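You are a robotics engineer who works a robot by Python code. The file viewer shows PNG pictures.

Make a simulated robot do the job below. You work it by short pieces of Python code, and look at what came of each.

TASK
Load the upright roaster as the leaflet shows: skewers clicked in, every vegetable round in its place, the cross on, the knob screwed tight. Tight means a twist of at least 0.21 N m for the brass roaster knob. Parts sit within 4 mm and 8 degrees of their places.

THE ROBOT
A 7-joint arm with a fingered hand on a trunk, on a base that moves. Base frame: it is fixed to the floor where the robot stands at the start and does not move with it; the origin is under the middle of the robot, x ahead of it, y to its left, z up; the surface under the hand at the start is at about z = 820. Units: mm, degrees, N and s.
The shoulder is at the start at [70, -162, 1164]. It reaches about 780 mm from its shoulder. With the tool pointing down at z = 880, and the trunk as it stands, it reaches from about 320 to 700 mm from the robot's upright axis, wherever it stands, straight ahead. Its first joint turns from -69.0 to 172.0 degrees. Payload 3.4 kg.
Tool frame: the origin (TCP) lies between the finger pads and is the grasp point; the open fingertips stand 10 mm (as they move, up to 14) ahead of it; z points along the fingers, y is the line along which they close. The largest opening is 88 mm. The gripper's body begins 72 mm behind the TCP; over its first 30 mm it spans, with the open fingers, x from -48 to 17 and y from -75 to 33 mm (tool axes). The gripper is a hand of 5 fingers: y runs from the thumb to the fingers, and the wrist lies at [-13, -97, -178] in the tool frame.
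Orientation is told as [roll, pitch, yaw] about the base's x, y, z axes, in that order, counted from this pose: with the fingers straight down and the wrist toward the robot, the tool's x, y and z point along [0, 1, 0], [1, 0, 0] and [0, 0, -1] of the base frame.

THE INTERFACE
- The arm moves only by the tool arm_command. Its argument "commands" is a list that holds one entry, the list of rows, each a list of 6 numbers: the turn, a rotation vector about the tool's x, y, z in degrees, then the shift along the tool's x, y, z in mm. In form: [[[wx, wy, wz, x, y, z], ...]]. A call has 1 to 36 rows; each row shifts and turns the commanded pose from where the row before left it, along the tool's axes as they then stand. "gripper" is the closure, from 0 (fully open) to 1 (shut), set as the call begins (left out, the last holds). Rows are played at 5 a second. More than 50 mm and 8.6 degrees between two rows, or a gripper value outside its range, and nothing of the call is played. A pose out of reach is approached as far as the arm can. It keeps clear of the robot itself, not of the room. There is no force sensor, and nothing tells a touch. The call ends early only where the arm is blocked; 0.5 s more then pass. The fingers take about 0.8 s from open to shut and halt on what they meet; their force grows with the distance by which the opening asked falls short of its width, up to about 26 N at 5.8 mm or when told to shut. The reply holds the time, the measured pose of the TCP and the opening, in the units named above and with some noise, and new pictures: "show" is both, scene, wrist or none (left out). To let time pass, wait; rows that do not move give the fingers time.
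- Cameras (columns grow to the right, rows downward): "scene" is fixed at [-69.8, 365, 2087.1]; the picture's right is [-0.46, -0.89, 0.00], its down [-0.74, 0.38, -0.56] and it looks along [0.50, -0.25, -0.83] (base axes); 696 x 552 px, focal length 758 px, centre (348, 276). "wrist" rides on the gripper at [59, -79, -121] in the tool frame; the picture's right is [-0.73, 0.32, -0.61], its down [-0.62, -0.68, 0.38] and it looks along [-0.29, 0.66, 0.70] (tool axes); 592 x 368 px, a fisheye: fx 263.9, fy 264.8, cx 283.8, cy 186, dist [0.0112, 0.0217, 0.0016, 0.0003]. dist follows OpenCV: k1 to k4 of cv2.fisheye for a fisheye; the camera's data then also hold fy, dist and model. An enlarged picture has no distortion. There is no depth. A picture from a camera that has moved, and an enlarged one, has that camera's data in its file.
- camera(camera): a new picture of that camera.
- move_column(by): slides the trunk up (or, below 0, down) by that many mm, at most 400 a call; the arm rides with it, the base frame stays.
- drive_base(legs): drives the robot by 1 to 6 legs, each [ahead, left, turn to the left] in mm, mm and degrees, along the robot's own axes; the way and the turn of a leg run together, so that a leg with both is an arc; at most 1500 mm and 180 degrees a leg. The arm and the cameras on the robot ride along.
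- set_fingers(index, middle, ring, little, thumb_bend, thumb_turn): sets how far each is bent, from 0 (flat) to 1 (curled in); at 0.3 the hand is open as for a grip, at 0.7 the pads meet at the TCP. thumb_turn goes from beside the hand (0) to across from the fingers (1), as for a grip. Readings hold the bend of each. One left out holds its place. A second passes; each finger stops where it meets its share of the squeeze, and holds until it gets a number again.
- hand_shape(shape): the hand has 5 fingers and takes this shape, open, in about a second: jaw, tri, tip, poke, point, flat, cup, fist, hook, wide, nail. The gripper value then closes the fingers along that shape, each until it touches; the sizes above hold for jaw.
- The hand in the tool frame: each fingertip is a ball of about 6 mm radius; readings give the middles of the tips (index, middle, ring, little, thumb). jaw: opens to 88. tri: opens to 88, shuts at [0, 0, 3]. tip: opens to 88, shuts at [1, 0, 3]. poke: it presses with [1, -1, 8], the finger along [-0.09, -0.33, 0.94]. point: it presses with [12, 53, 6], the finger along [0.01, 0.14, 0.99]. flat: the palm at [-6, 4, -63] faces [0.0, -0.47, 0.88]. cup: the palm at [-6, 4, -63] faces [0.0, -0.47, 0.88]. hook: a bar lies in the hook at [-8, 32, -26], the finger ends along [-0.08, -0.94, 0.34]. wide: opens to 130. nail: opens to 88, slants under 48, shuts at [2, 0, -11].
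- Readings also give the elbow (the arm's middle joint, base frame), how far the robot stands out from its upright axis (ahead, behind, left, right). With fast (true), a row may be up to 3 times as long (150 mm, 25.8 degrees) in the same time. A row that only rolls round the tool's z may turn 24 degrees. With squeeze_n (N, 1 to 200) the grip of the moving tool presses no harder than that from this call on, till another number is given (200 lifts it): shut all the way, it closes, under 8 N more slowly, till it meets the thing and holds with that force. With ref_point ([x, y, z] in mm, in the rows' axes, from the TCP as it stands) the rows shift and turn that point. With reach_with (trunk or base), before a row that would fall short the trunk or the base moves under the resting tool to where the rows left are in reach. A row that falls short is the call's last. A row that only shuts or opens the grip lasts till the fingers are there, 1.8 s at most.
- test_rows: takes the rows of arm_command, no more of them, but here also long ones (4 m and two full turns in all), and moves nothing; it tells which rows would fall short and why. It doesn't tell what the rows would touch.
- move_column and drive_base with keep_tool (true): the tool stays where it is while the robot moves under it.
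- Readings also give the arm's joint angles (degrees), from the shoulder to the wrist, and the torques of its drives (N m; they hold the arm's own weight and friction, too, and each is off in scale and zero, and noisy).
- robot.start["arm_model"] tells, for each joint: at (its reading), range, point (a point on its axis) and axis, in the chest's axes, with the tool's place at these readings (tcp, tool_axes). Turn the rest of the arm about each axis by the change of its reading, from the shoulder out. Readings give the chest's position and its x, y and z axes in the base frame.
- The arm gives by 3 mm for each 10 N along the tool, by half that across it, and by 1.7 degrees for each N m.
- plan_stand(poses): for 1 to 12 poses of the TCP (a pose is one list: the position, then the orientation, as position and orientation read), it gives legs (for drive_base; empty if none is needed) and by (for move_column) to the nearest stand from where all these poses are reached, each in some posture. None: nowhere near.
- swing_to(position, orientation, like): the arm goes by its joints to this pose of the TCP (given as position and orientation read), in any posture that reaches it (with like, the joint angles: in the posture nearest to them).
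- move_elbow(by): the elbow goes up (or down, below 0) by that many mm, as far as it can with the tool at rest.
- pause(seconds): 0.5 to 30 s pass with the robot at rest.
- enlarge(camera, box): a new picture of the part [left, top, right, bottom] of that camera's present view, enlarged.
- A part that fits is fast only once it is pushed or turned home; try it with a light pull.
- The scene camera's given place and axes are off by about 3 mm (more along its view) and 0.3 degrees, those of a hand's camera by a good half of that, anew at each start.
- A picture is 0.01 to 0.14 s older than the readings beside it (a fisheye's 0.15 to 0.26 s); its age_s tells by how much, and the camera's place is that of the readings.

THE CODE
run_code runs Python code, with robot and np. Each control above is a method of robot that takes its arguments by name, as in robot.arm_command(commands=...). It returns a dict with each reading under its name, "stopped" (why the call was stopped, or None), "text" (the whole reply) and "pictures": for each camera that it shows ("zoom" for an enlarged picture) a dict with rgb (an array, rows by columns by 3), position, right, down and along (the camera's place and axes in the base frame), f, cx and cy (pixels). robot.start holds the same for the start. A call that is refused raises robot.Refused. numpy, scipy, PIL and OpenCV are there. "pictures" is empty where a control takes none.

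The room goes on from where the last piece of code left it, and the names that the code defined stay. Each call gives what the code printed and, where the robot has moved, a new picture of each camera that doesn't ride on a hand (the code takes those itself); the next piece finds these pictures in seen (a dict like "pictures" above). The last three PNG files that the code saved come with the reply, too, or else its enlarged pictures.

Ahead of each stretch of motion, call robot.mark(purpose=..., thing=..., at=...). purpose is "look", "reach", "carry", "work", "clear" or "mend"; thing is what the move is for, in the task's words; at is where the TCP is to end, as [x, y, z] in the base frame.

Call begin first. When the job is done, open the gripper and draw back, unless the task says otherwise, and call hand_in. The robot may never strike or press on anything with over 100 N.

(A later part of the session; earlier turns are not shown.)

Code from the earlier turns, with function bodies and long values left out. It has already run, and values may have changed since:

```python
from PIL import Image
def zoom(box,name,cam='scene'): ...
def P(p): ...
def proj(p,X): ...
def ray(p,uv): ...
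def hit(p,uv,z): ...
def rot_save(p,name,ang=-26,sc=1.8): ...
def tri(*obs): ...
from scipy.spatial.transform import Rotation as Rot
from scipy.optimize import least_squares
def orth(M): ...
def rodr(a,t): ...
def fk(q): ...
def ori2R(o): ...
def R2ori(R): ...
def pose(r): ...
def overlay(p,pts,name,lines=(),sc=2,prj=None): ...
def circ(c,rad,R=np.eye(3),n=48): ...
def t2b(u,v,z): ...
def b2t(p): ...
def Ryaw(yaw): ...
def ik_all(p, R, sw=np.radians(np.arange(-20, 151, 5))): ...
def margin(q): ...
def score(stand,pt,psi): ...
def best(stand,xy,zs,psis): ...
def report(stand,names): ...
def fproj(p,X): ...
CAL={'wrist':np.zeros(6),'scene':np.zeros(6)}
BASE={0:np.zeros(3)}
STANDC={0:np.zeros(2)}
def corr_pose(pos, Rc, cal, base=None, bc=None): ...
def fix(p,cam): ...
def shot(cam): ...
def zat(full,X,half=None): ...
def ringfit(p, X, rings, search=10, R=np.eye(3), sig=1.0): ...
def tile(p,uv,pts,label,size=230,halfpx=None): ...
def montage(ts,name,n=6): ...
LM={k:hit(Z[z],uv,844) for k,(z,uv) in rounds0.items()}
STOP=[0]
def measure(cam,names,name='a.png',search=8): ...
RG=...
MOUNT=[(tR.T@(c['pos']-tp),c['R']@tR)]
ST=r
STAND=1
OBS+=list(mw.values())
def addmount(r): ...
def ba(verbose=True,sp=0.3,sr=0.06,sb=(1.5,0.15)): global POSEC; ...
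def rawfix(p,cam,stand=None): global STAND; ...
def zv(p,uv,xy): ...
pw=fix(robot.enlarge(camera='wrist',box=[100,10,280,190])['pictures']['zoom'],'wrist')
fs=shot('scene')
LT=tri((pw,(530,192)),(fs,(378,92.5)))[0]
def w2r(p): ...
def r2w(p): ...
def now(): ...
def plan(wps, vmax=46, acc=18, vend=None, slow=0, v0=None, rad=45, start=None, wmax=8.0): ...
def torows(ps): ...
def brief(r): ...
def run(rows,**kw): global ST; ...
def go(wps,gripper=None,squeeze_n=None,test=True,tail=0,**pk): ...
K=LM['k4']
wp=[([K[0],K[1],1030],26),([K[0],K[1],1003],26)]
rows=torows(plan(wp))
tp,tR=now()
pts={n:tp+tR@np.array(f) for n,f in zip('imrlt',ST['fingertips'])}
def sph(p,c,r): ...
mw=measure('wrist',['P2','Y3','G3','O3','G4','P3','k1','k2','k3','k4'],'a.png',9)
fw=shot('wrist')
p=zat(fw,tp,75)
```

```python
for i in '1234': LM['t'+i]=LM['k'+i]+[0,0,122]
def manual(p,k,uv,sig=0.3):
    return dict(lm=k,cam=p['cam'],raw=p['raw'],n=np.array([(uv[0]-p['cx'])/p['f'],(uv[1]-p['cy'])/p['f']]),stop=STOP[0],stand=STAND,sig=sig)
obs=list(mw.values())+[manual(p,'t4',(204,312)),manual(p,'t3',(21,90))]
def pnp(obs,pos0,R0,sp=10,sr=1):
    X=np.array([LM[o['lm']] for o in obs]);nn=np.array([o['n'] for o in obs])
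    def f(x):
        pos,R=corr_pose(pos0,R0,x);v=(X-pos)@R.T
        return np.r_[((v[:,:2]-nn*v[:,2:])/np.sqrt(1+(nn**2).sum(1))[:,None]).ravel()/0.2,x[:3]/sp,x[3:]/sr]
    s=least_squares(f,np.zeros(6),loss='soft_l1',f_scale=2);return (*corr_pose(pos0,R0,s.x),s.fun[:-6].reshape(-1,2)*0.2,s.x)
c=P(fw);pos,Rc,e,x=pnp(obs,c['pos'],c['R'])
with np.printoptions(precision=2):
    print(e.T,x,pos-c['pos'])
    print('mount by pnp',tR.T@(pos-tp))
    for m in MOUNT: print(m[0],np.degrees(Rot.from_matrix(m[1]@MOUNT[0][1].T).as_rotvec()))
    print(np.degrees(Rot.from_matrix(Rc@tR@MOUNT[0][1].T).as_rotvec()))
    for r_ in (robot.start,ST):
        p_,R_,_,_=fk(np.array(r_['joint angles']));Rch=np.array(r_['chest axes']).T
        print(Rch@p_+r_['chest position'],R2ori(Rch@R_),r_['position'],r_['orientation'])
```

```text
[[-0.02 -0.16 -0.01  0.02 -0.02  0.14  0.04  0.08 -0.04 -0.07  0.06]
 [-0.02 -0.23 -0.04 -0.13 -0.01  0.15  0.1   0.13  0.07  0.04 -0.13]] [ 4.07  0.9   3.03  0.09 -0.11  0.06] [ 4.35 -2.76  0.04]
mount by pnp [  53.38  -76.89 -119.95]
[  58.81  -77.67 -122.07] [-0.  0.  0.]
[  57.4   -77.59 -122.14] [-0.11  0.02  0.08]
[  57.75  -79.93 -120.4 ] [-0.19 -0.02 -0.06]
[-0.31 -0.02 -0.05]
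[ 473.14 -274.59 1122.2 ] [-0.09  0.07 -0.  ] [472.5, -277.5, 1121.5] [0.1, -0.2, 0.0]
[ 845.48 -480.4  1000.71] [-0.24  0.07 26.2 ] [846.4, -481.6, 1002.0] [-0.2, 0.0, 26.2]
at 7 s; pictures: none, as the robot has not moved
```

```python
MP=np.array([58.3,-77.9,-121.9]);MR=orth(MOUNT[0][1]+MOUNT[1][1]+MOUNT[2][1])  # camera in tool; rows = camera axes in tool
MP,MR=corr_pose(MP,MR,CAL['wrist']*[0,0,0,1,1,1])
ER=np.eye(3);EP=np.zeros(3)   # true = reading + EP ; R = ER@R
def now():
    p,R=pose(ST);return p+EP,ER@R
def wcam():
    p,R=now();return p+R@MP,MR@R.T
def fix(p,cam):
    c=P(p);q=dict(p)
    if cam=='wrist': pos,R=wcam();q['raw']=(pos,R)
    else: pos,R=corr_pose(c['pos'],orth(c['R']),CAL[cam]);q['raw']=(c['pos'],orth(c['R']))
    q['position']=pos;q['right'],q['down'],q['along']=R;q['cam']=cam;return q
LOG=[]
def setcam(pos,Rc):
    global ER,EP
    R=Rc.T@MR;p=pos-R@MP;p0,R0=pose(ST);EP=p-p0;ER=R@R0.T
    LOG.append((STOP[0],p0,R2ori(R0),EP.copy(),np.degrees(Rot.from_matrix(ER).as_rotvec())))
    with np.printoptions(precision=2): print('true tcp',p,R2ori(R),'EP',EP,'ER',LOG[-1][-1])
setcam(pos,Rc);LASTOBS=obs
tp,tR=now();fw=shot('wrist');p=zat(fw,tp,75)
pts={n:tp+tR@np.array(f) for n,f in zip('imrlt',ST['fingertips'])};pts['tip']=LM['t4'];pts['tcp']=tp
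overlay(p,pts,'b.png',[sph(p,pts[n],5.5) for n in 'imt'])
p=zat(shot('scene'),tp+[0,0,20],45);pts['cam']=wcam()[0];overlay(p,pts,'c.png',[sph(p,pts[n],5.5) for n in 'imt'])
```

```text
true tcp [ 848.8  -484.3  1000.02] [ 0.   -0.11 26.24] EP [ 2.4  -2.7  -1.98] ER [ 0.23 -0.01  0.04]
at 7 s; pictures: b.png, c.png
```

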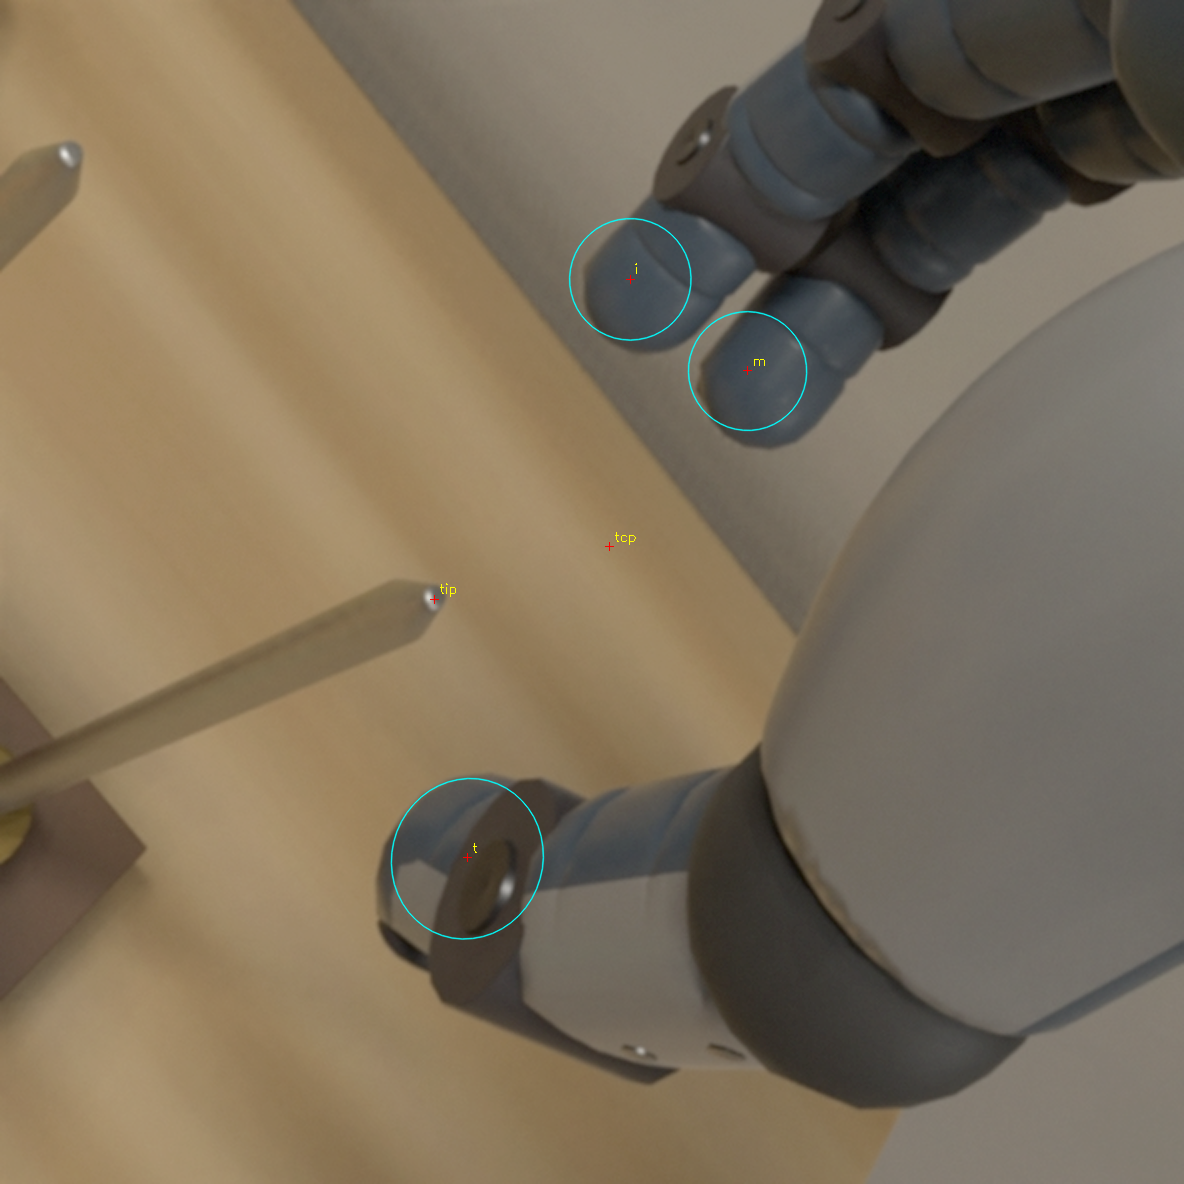

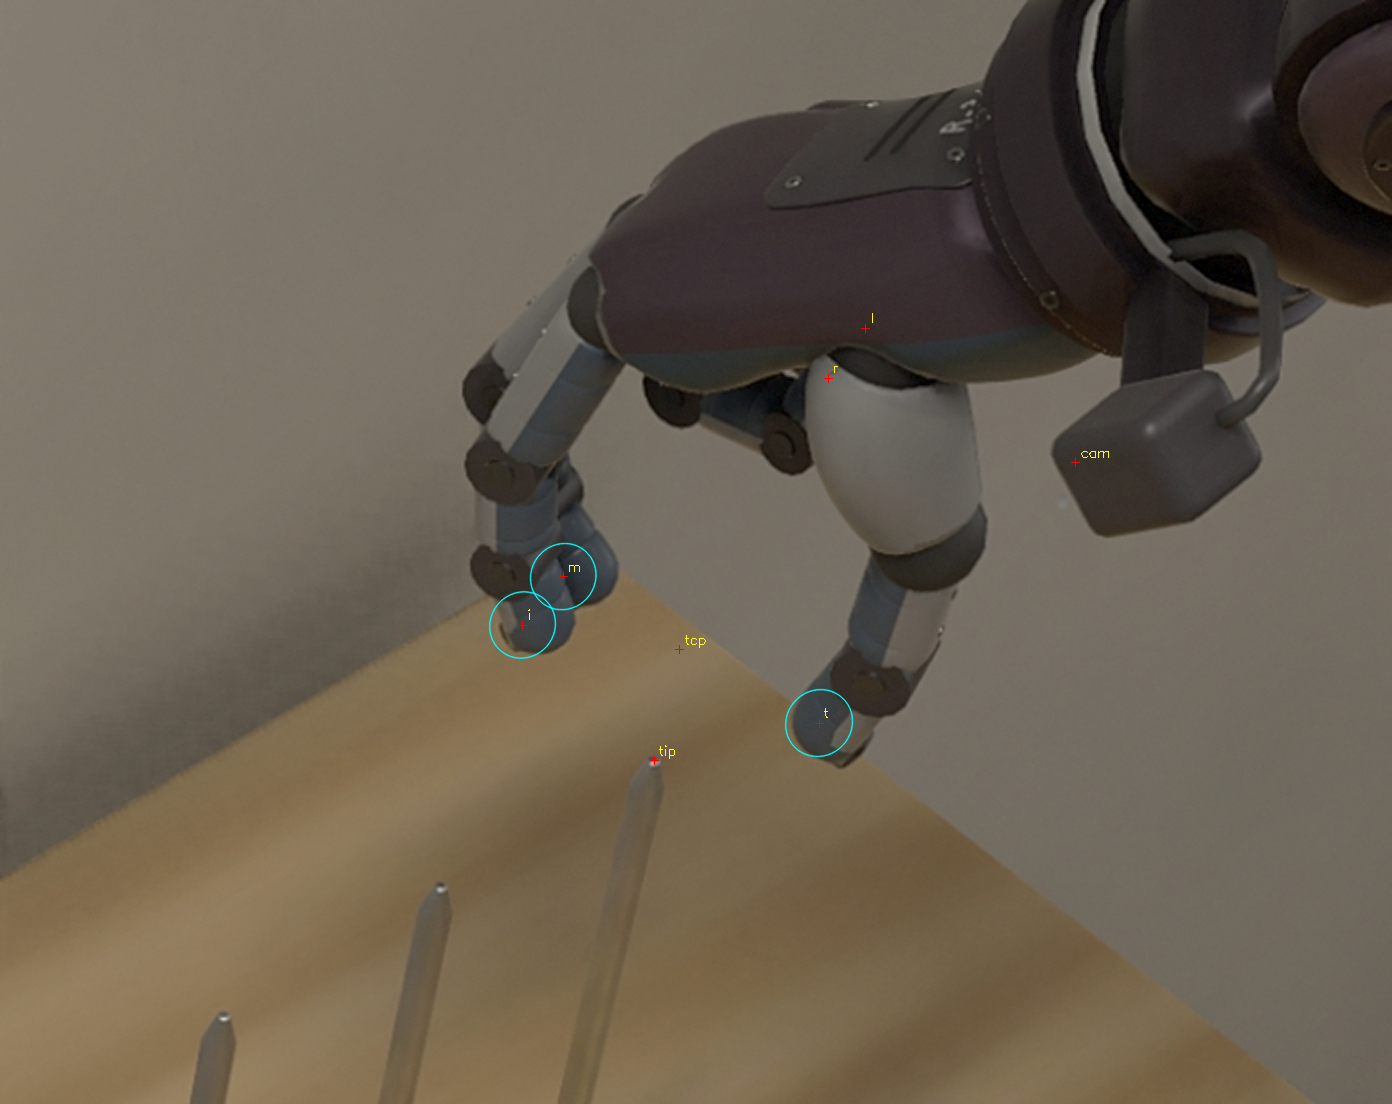

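```python
MP=np.array([59.5,-77.2,-121.9]);setcam(pos,Rc)
for o in LASTOBS: o['raw']=(pos,Rc)
OBS+=[o for o in LASTOBS]
def loc(names,name='a.png',search=6,extra=(),keep=True,sr=0.25):
    global LASTOBS
    m=measure('wrist',names,name,search);obs=[o for o in m.values() if o['v']>0.15]+list(extra)
    c0=wcam()
    for it in range(4):
        pos,Rc,e,x=pnp(obs,*c0,sp=4,sr=sr);n=np.linalg.norm(e,axis=1);i=np.argmax(n)
        if n[i]>0.6 and len(obs)>2: print('  drop',obs[i]['lm'],round(n[i],2));obs.pop(i)
        else: break
    print('  n',len(obs),'max res %.2f'%n.max(),end=' ');setcam(pos,Rc)
    for o in obs:o['raw']=(pos,Rc)
    LASTOBS=obs
    if keep: OBS.extend(obs)
K=LM['k4']
go([([K[0],K[1],985],26),([K[0],K[1],943],26)],vmax=25,rad=8)
loc(['P2','Y3','G3','O3','G4','k1','k2','k3','k4'])
def handview(extra={},lines=[],sc=2,off=(0,0,0)):
    tp,tR=now();pts={n:tp+tR@np.array(f) for n,f in zip('imt',np.array(ST['fingertips'])[[0,1,4]])};pts['tcp']=tp;pts.update(extra)
    p=zat(shot('wrist'),tp+off,75);overlay(p,pts,'b.png',lines,sc=sc)
    q=zat(shot('scene'),tp+off,45);overlay(q,pts,'c.png',lines,sc=sc);return p,q
tp,tR=now()
handview({},[np.array([tp+tR@[0,0,-35],tp+tR@[0,0,87]])]);
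```

```text
true tcp [ 848.71 -485.69 1000.01] [ 0.   -0.11 26.24] EP [ 2.31 -4.09 -1.99] ER [ 0.23 -0.01  0.04]
t 7.9 stop None p [ 847.2 -483.   944.2] ori [ 0.2 -0.  25.5] w 39.3 q [-41.7, 126.6, 5.6, 96.4, 84.3, -16.6, 46.7] tq [9.63, 6.79, 3.63, -1.9, -0.06, 0.25, 0.01] chest z 1163.0
["joints allow a turn about the tool's z of: [0.0, 0.0]"]
   rows 4 err [ 1.  -1.   1.2]
  n 8 max res 0.34 true tcp [ 844.94 -481.72  944.6 ] [ 0.15 -0.01 25.71] EP [ 0.04 -2.82 -1.6 ] ER [ 0.18 -0.03  0.21]
at 8 s; pictures: scene, a.png, b.png, c.png
```

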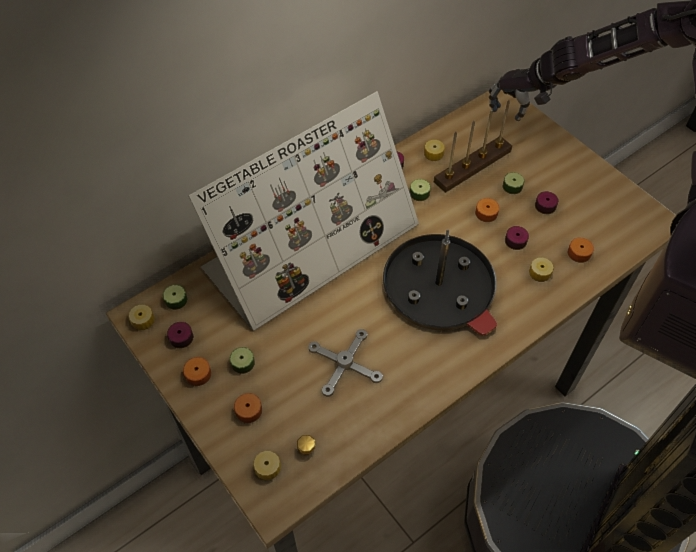

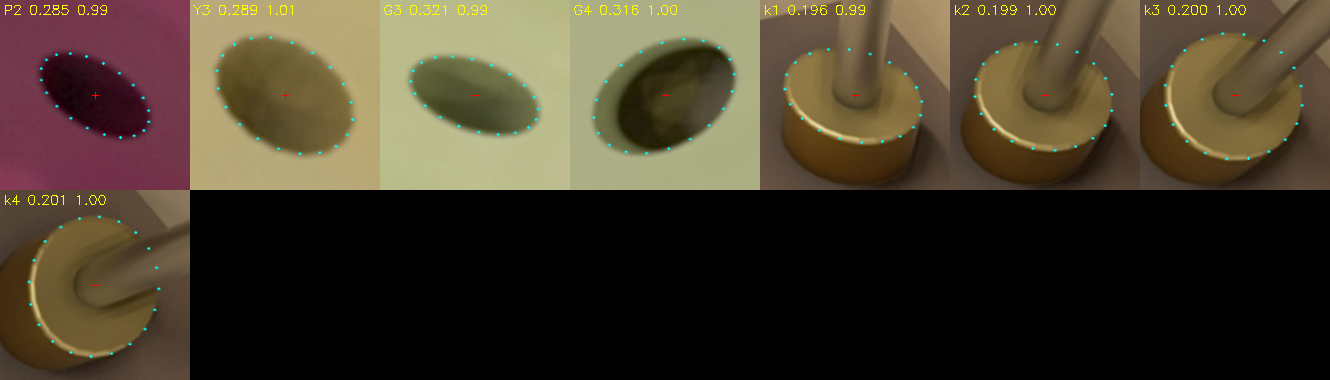

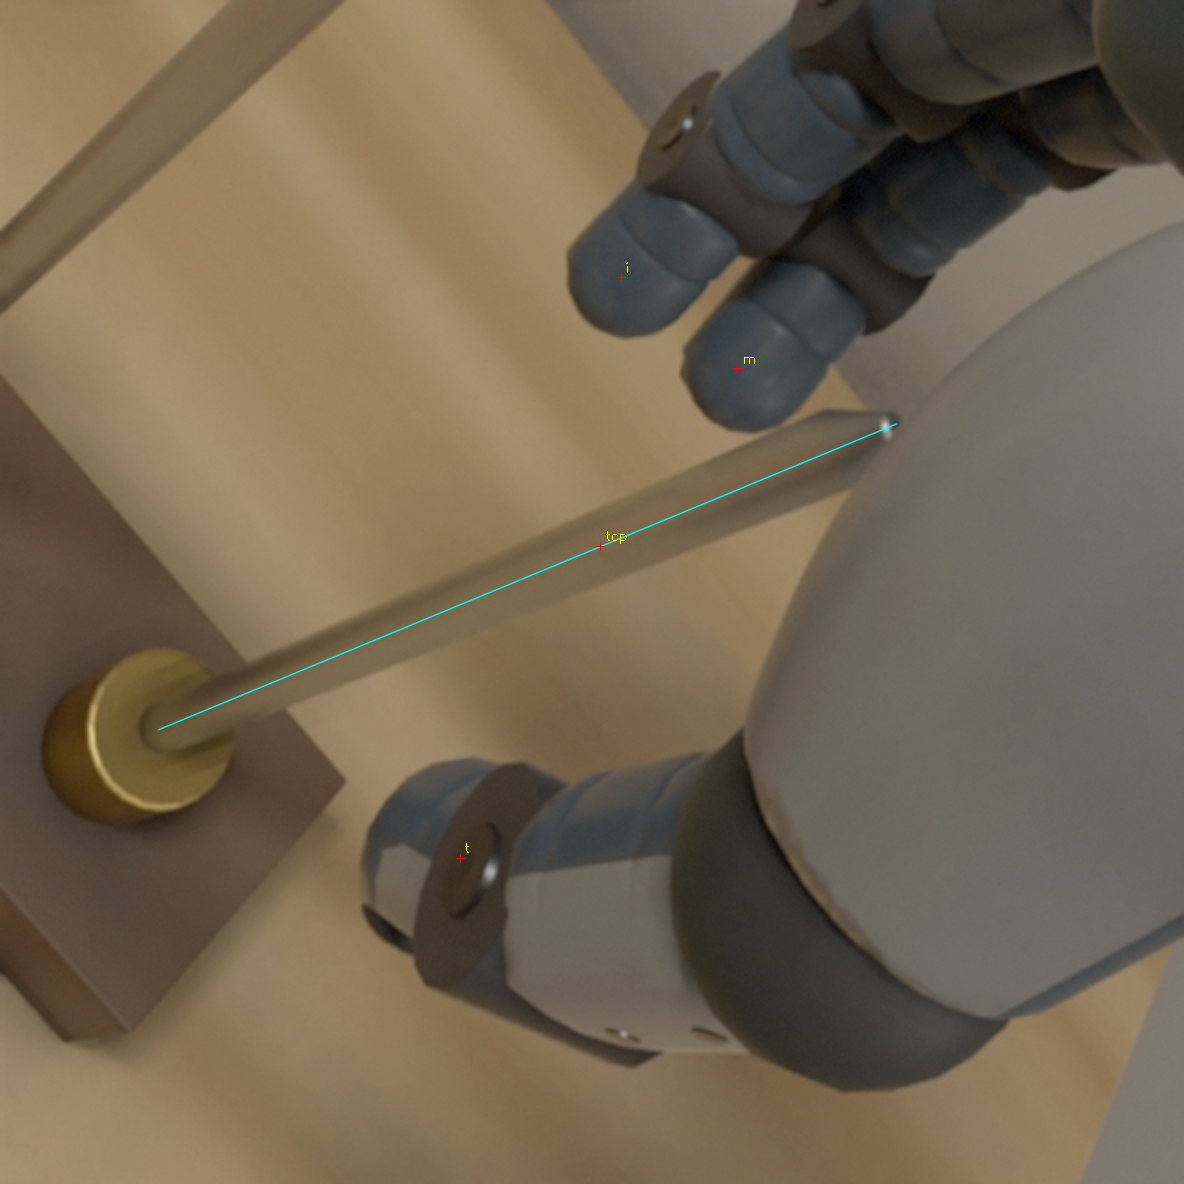

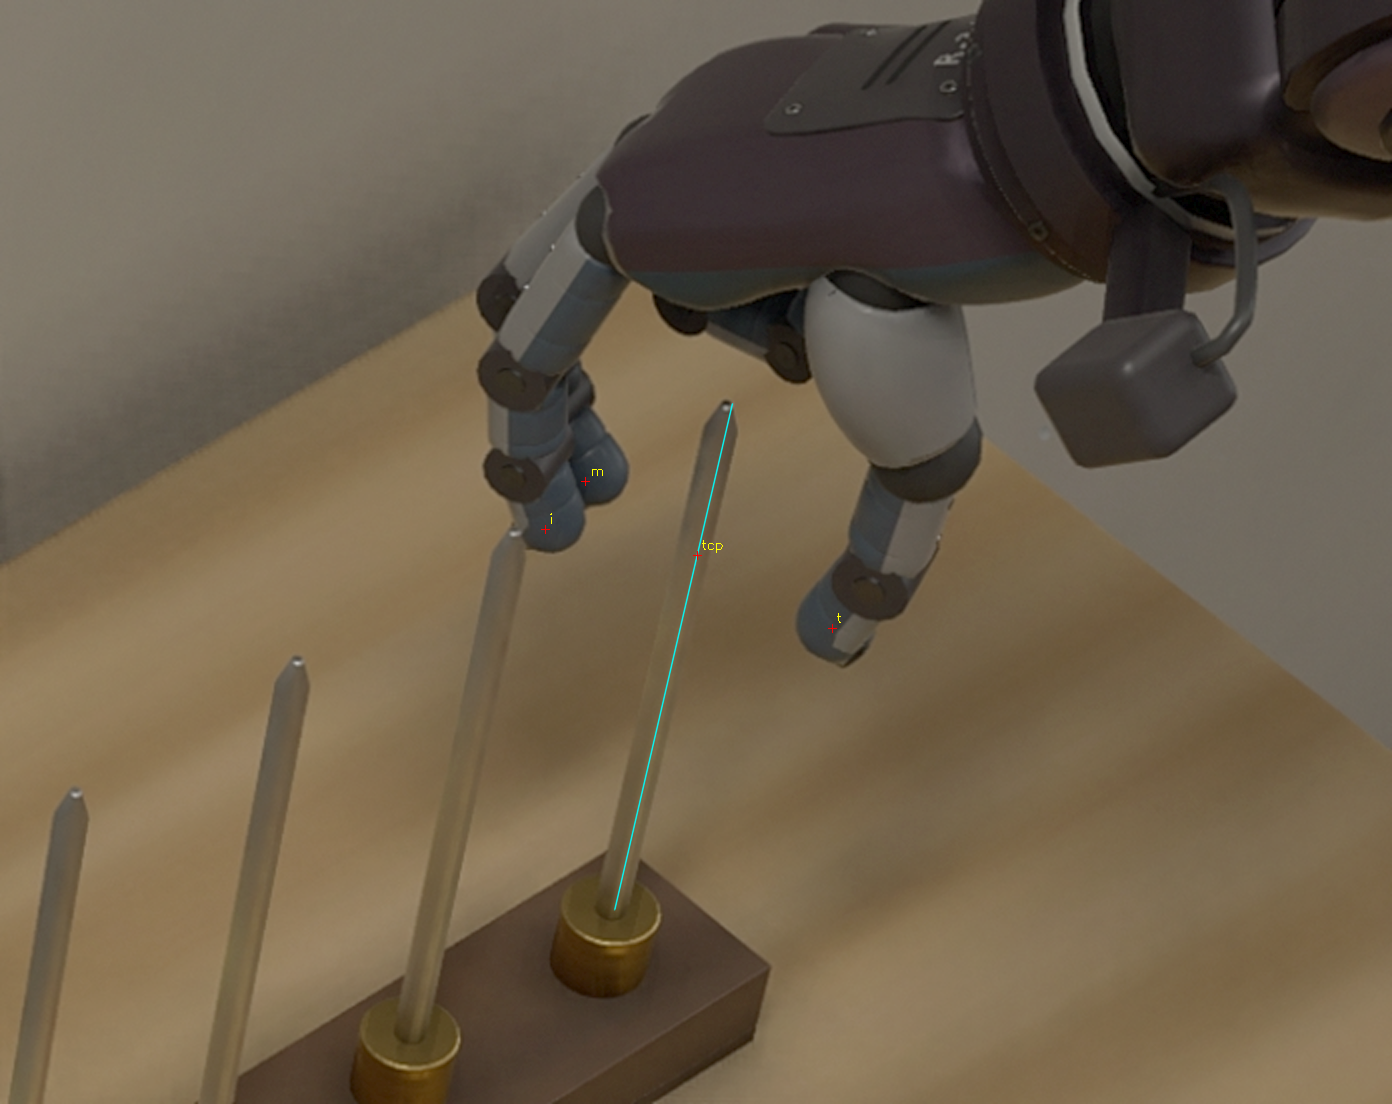

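```python
run([[0]*6],gripper=1.0);print(ST['fingertips'],ST['bend'])
loc(['P2','Y3','G3','O3','G4','k1','k2','k3'])
tp,tR=now()
handview({},[np.array([LM['k4'],LM['t4']])]);
```

```text
t 10.3 stop None p [ 844.5 -481.8  944.5] ori [ 0.1  0.1 25.6] w 0.0 q [-41.6, 126.6, 5.5, 96.5, 84.1, -16.6, 46.9] tq [9.72, 7.98, 4.12, -2.18, -0.01, 0.38, -0.02] chest z 1163.0
["joints allow a turn about the tool's z of: [0.0, 0.0]"]
[[5.6, -1.1, 2.0], [-8.0, -2.9, -0.4], [-20.3, -6.2, -50.0], [-30.0, -6.5, -55.6], [0.1, 0.7, -1.3]] [0.72, 0.73, 0.98, 0.99, 0.72, 1.0]
  n 7 max res 0.33 true tcp [ 844.6  -481.51  944.81] [ 0.14 -0.03 25.72] EP [ 0.1  -2.51 -1.29] ER [ 0.23 -0.15  0.32]
at 10 s; pictures: scene, a.png, b.png, c.png
```

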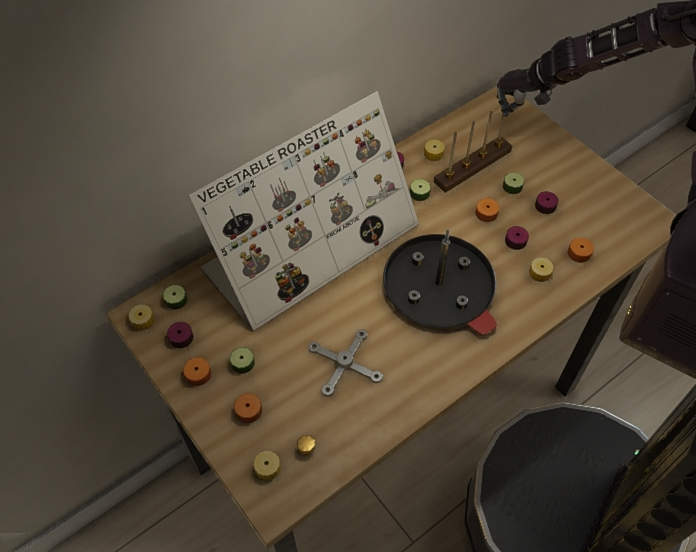

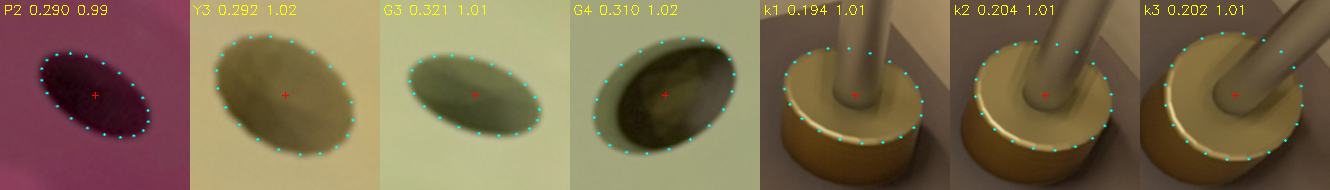

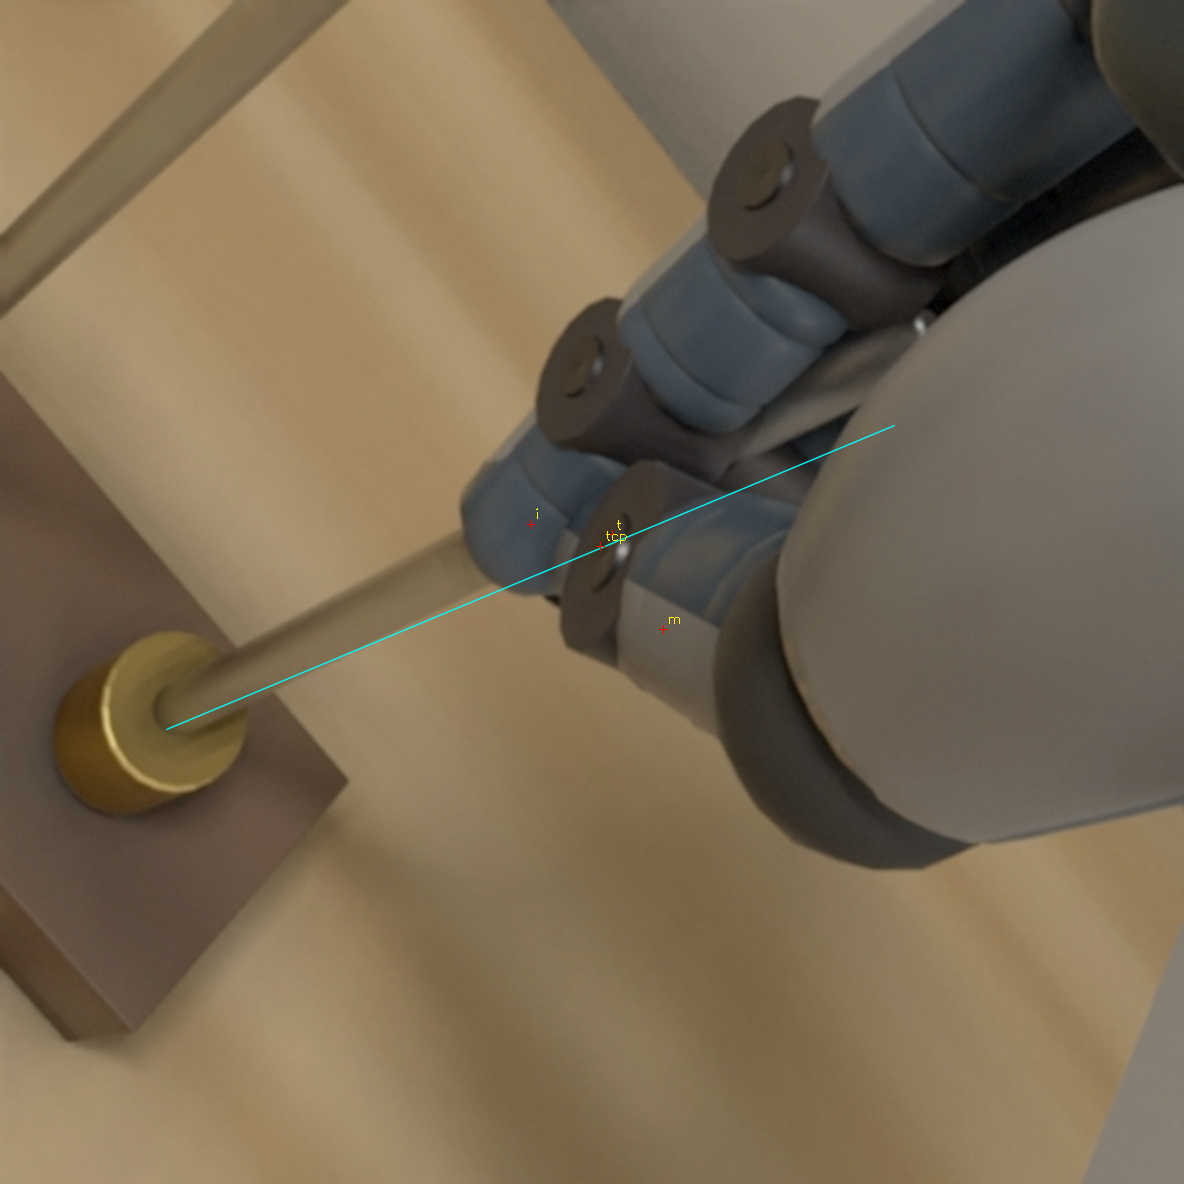

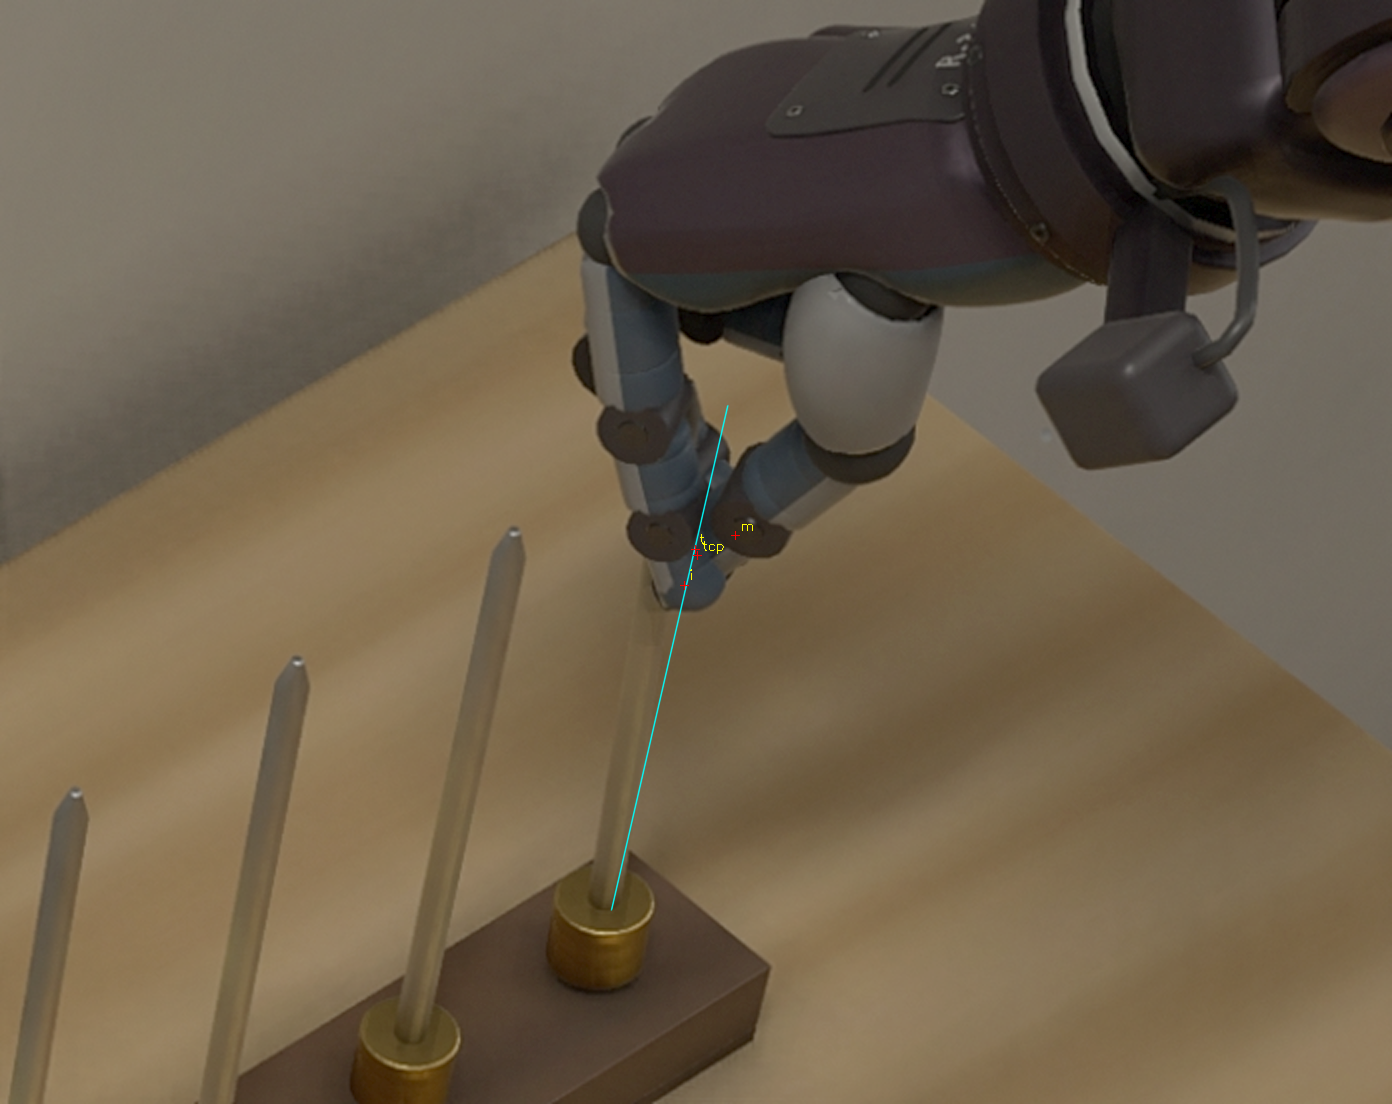

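```python
fs=shot('scene');q=zat(fs,tp+[0,0,10],22);Image.fromarray(np.clip(255*(q['rgb']/255.)**0.55,0,255).astype(np.uint8)).resize((1044,828),Image.BICUBIC).save('a.png')
fw=shot('wrist');p=zat(fw,tp+[0,0,10],45);Image.fromarray(np.clip(255*(p['rgb']/255.)**0.55,0,255).astype(np.uint8)).resize((888,888),Image.BICUBIC).save('b.png')
p=zat(fw,tp,75)
o,d=ray(p,(920/2,325/2))
a=zat(fw,LM['k4']);uva=ringfit(a,LM['k4'],RG['k'])[0];b=zat(fs,LM['k4']);uvb=ringfit(b,LM['k4'],RG['k'])[0]
Xc,e=tri((a,uva),(b,uvb));print('collar',Xc,e,Xc-LM['k4'],tR.T@(Xc-tp))
ts=np.linspace(60,200,1401);X=o+ts[:,None]*d;dd=np.linalg.norm(X-Xc,axis=1);i=np.where(np.diff(np.sign(dd-122)))[0]
for j in i: print('tip',X[j],tR.T@(X[j]-tp))
```

```text
collar [ 847.3 -480.7  858.4] [0.05, 0.05] [1.2 1.2 2.3] [-0.7  2.8 86.4]
tip [ 851.6 -477.2  980.3] [  0.9   8.2 -35.5]
at 10 s; pictures: a.png, b.png
```

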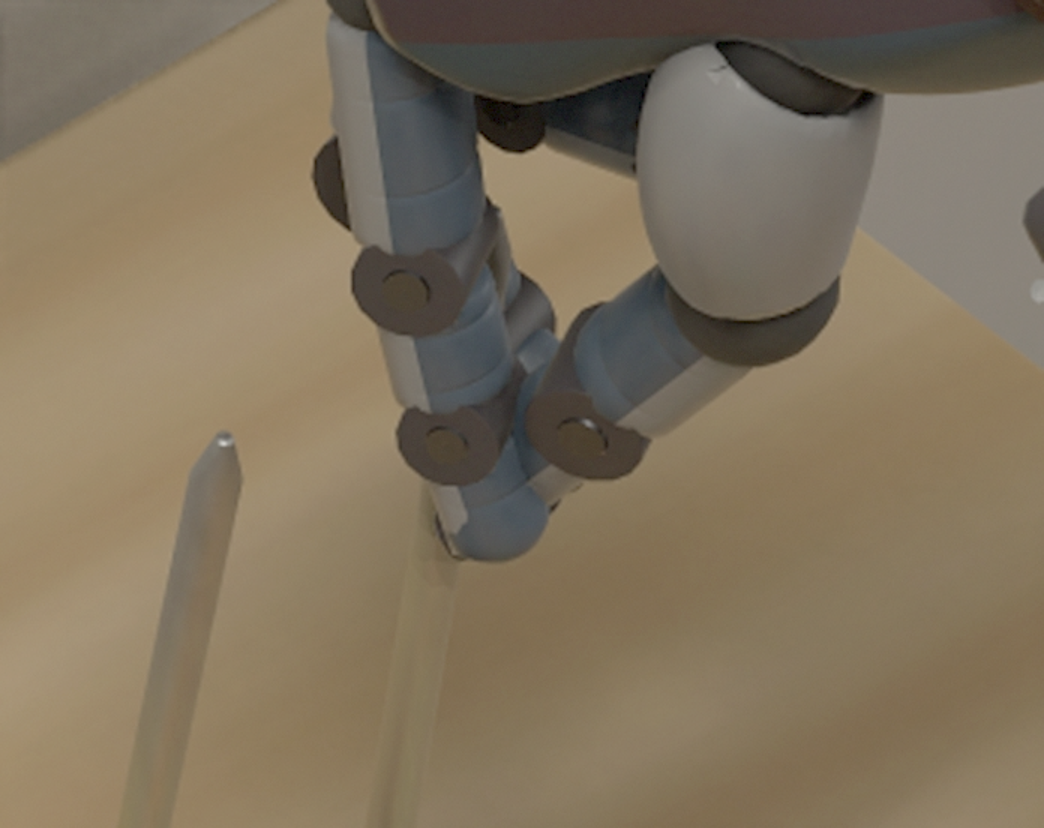

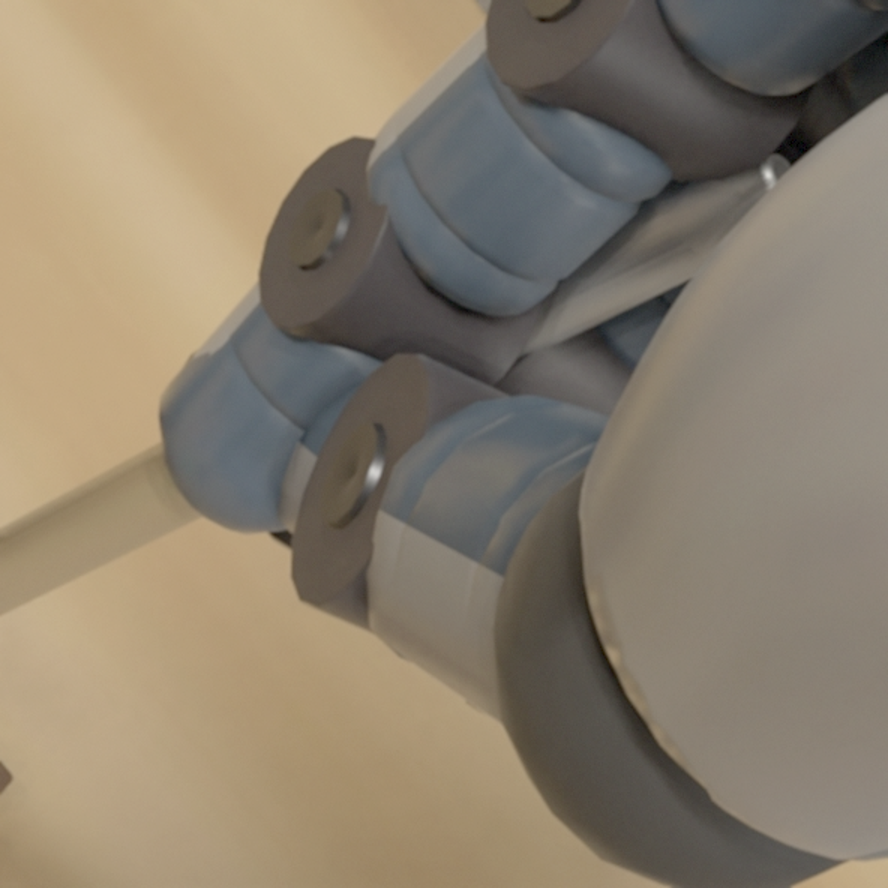

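```python
robot.mark(purpose='mend',thing='skewer',at=[float(a) for a in tp])
run([[0,0,0,0,-1.5,1],[0,0,0,0,-1.0,0.5]],gripper=0.93);print(ST['fingertips'],ST['bend'])
loc(['P2','Y3','G3','O3','G4','k1','k2','k3'])
tp,tR=now()
p,q=handview({},[np.array([LM['k4'],LM['t4']])]);
def collar(X0,search=10):
    fw=shot('wrist');fs=shot('scene');a=zat(fw,X0);ra=ringfit(a,X0,RG['k'],search);b=zat(fs,X0);rb=ringfit(b,X0,RG['k'],search)
    X,e=tri((a,ra[0]),(b,rb[0]));montage([tile(a,ra[0],ra[3],'w',300),tile(b,rb[0],rb[3],'s',300)],'a.png');return X,e
Xc,e=collar(LM['k4'],5);print(Xc-LM['k4'],e,tR.T@(Xc-tp))
```

```text
t 11.2 stop None p [ 841.  -483.1  944.2] ori [ 0.  -0.1 25.7] w 6.3 q [-41.2, 126.2, 5.2, 97.2, 82.1, -16.7, 48.6] tq [9.52, 6.87, 3.86, -2.02, -0.1, 0.41, 0.0] chest z 1163.0
["joints allow a turn about the tool's z of: [0.0, 0.0]"]
[[7.5, 11.7, 4.5], [-7.1, 11.9, 3.7], [-21.3, -5.8, -47.5], [-31.0, -6.8, -52.1], [-0.2, -8.7, 2.5]] [0.64, 0.64, 0.95, 0.97, 0.69, 1.0]
  n 7 max res 0.26 true tcp [ 842.19 -481.72  944.18] [ 0.08 -0.17 25.74] EP [ 1.29 -1.12 -1.32] ER [ 0.28 -0.17  0.34]
[2.5 2.  0.6] [0.08, 0.08] [-1.3  6.4 87.5]
at 11 s; pictures: scene, b.png, c.png, a.png
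```

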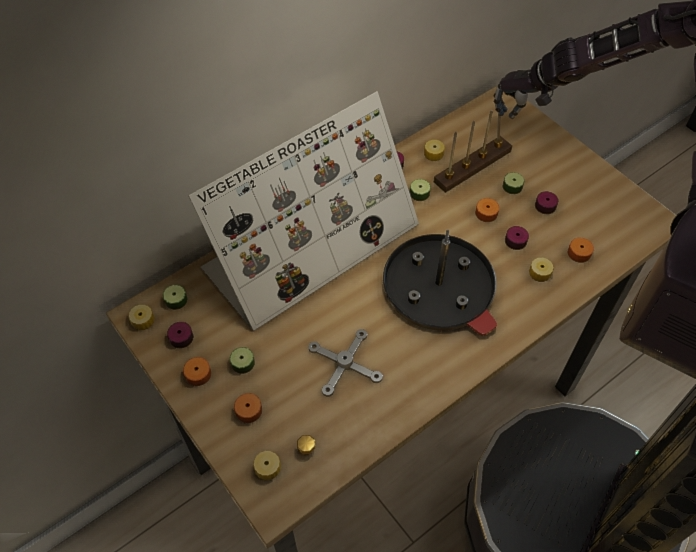

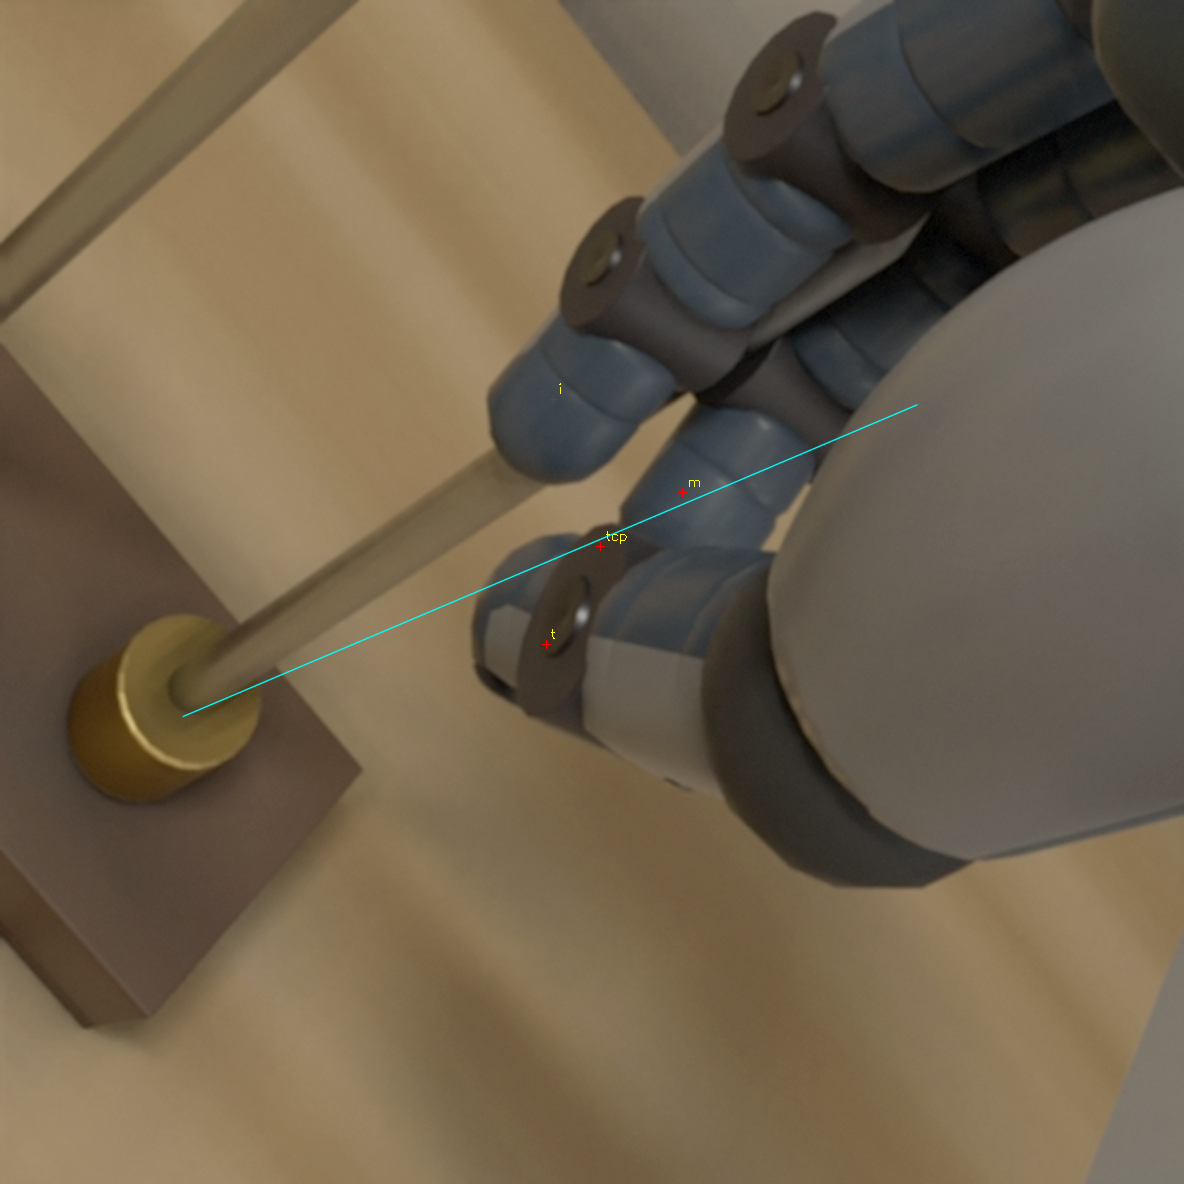

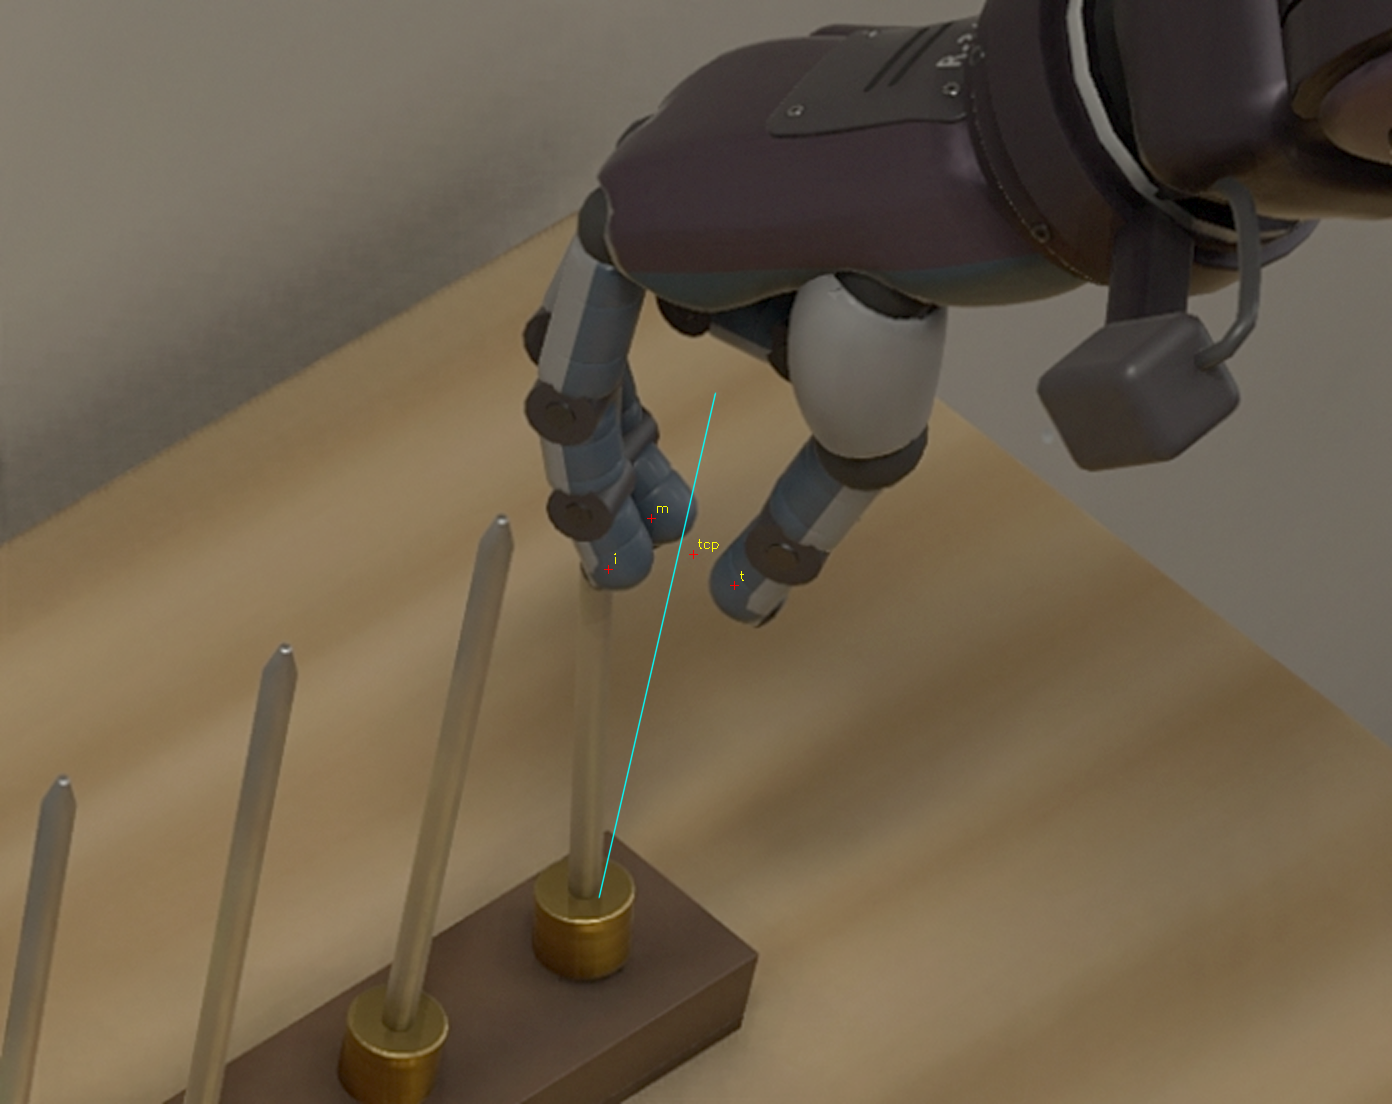

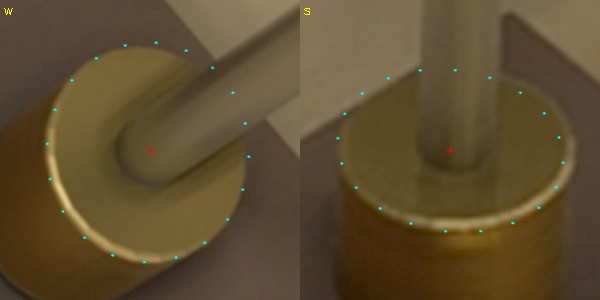

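```python
def plane(p,a,b):
    o,d1=ray(p,a);_,d2=ray(p,b);n=np.cross(d1,d2);return n/np.linalg.norm(n)
n1=plane(p,(194/2,692/2),(520/2,466/2));n2=plane(q,(585/2,885/2),(597/2,610/2));d=np.cross(n1,n2);d/=np.linalg.norm(d)*np.sign(d[2])
print(d*100,tR.T@(Xc+d*100-tp),tR.T@(Xc+d*122-tp))
sh=tR.T@(LM['k4']+[0,0,105]-(Xc+d*105));print(sh)
```

```text
[ 9.8  8.9 99.1] [  2.5  19.3 -11.6] [  3.4  22.2 -33.4]
[ -4.7 -16.5  -0.4]
at 11 s; pictures: none, as the robot has not moved
```

```python
run([[0,0,0,-1.5,-7,0],[0,0,0,-1.8,-8,0.3]])
ST=robot.set_fingers(index=0.42,middle=0.70,thumb_bend=0.5);STOP[0]+=1;brief(ST);print(ST['fingertips'],ST['bend'])
loc(['P2','Y3','G3','O3','G4','k1','k2','k3'])
tp,tR=now()
p,q=handview({},[np.array([LM['k4'],LM['t4']])],sc=1.5);
Xc,e=collar(LM['k4'],5);print(Xc-LM['k4'],e,tR.T@(Xc-tp))
```

```text
t 12.2 stop None p [ 831.9 -487.9  943.9] ori [ 0.1 -0.3 25.8] w 5.2 q [-38.0, 123.7, 3.4, 100.4, 77.0, -18.1, 51.6] tq [7.93, 8.22, 3.81, -1.95, 0.04, 0.33, -0.05] chest z 1163.0
["joints allow a turn about the tool's z of: [110.0, 0.0]"]
t 13.3 stop None p [ 831.9 -487.8  943.5] ori [ 0.2 -0.2 25.8] w 49.5 q [-38.1, 123.8, 3.4, 100.3, 77.3, -18.0, 51.5] tq [8.7, 7.95, 4.11, -1.87, -0.07, 0.31, 0.0] chest z 1163.0
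[[6.1, 35.9, 3.4], [-8.7, 6.3, 3.0], [-21.3, -5.8, -47.5], [-31.0, -6.8, -52.1], [-1.7, -28.1, 2.3]] [0.43, 0.7, 0.95, 0.96, 0.54, 1.0]
  n 8 max res 0.28 true tcp [ 830.55 -490.8   943.3 ] [ 0.15 -0.08 25.72] EP [-0.05 -4.1  -1.5 ] ER [ 0.21 -0.09  0.22]
[0.2 0.6 0.2] [0.02, 0.02] [ 1.4 18.3 87. ]
at 13 s; pictures: scene, b.png, c.png, a.png
```

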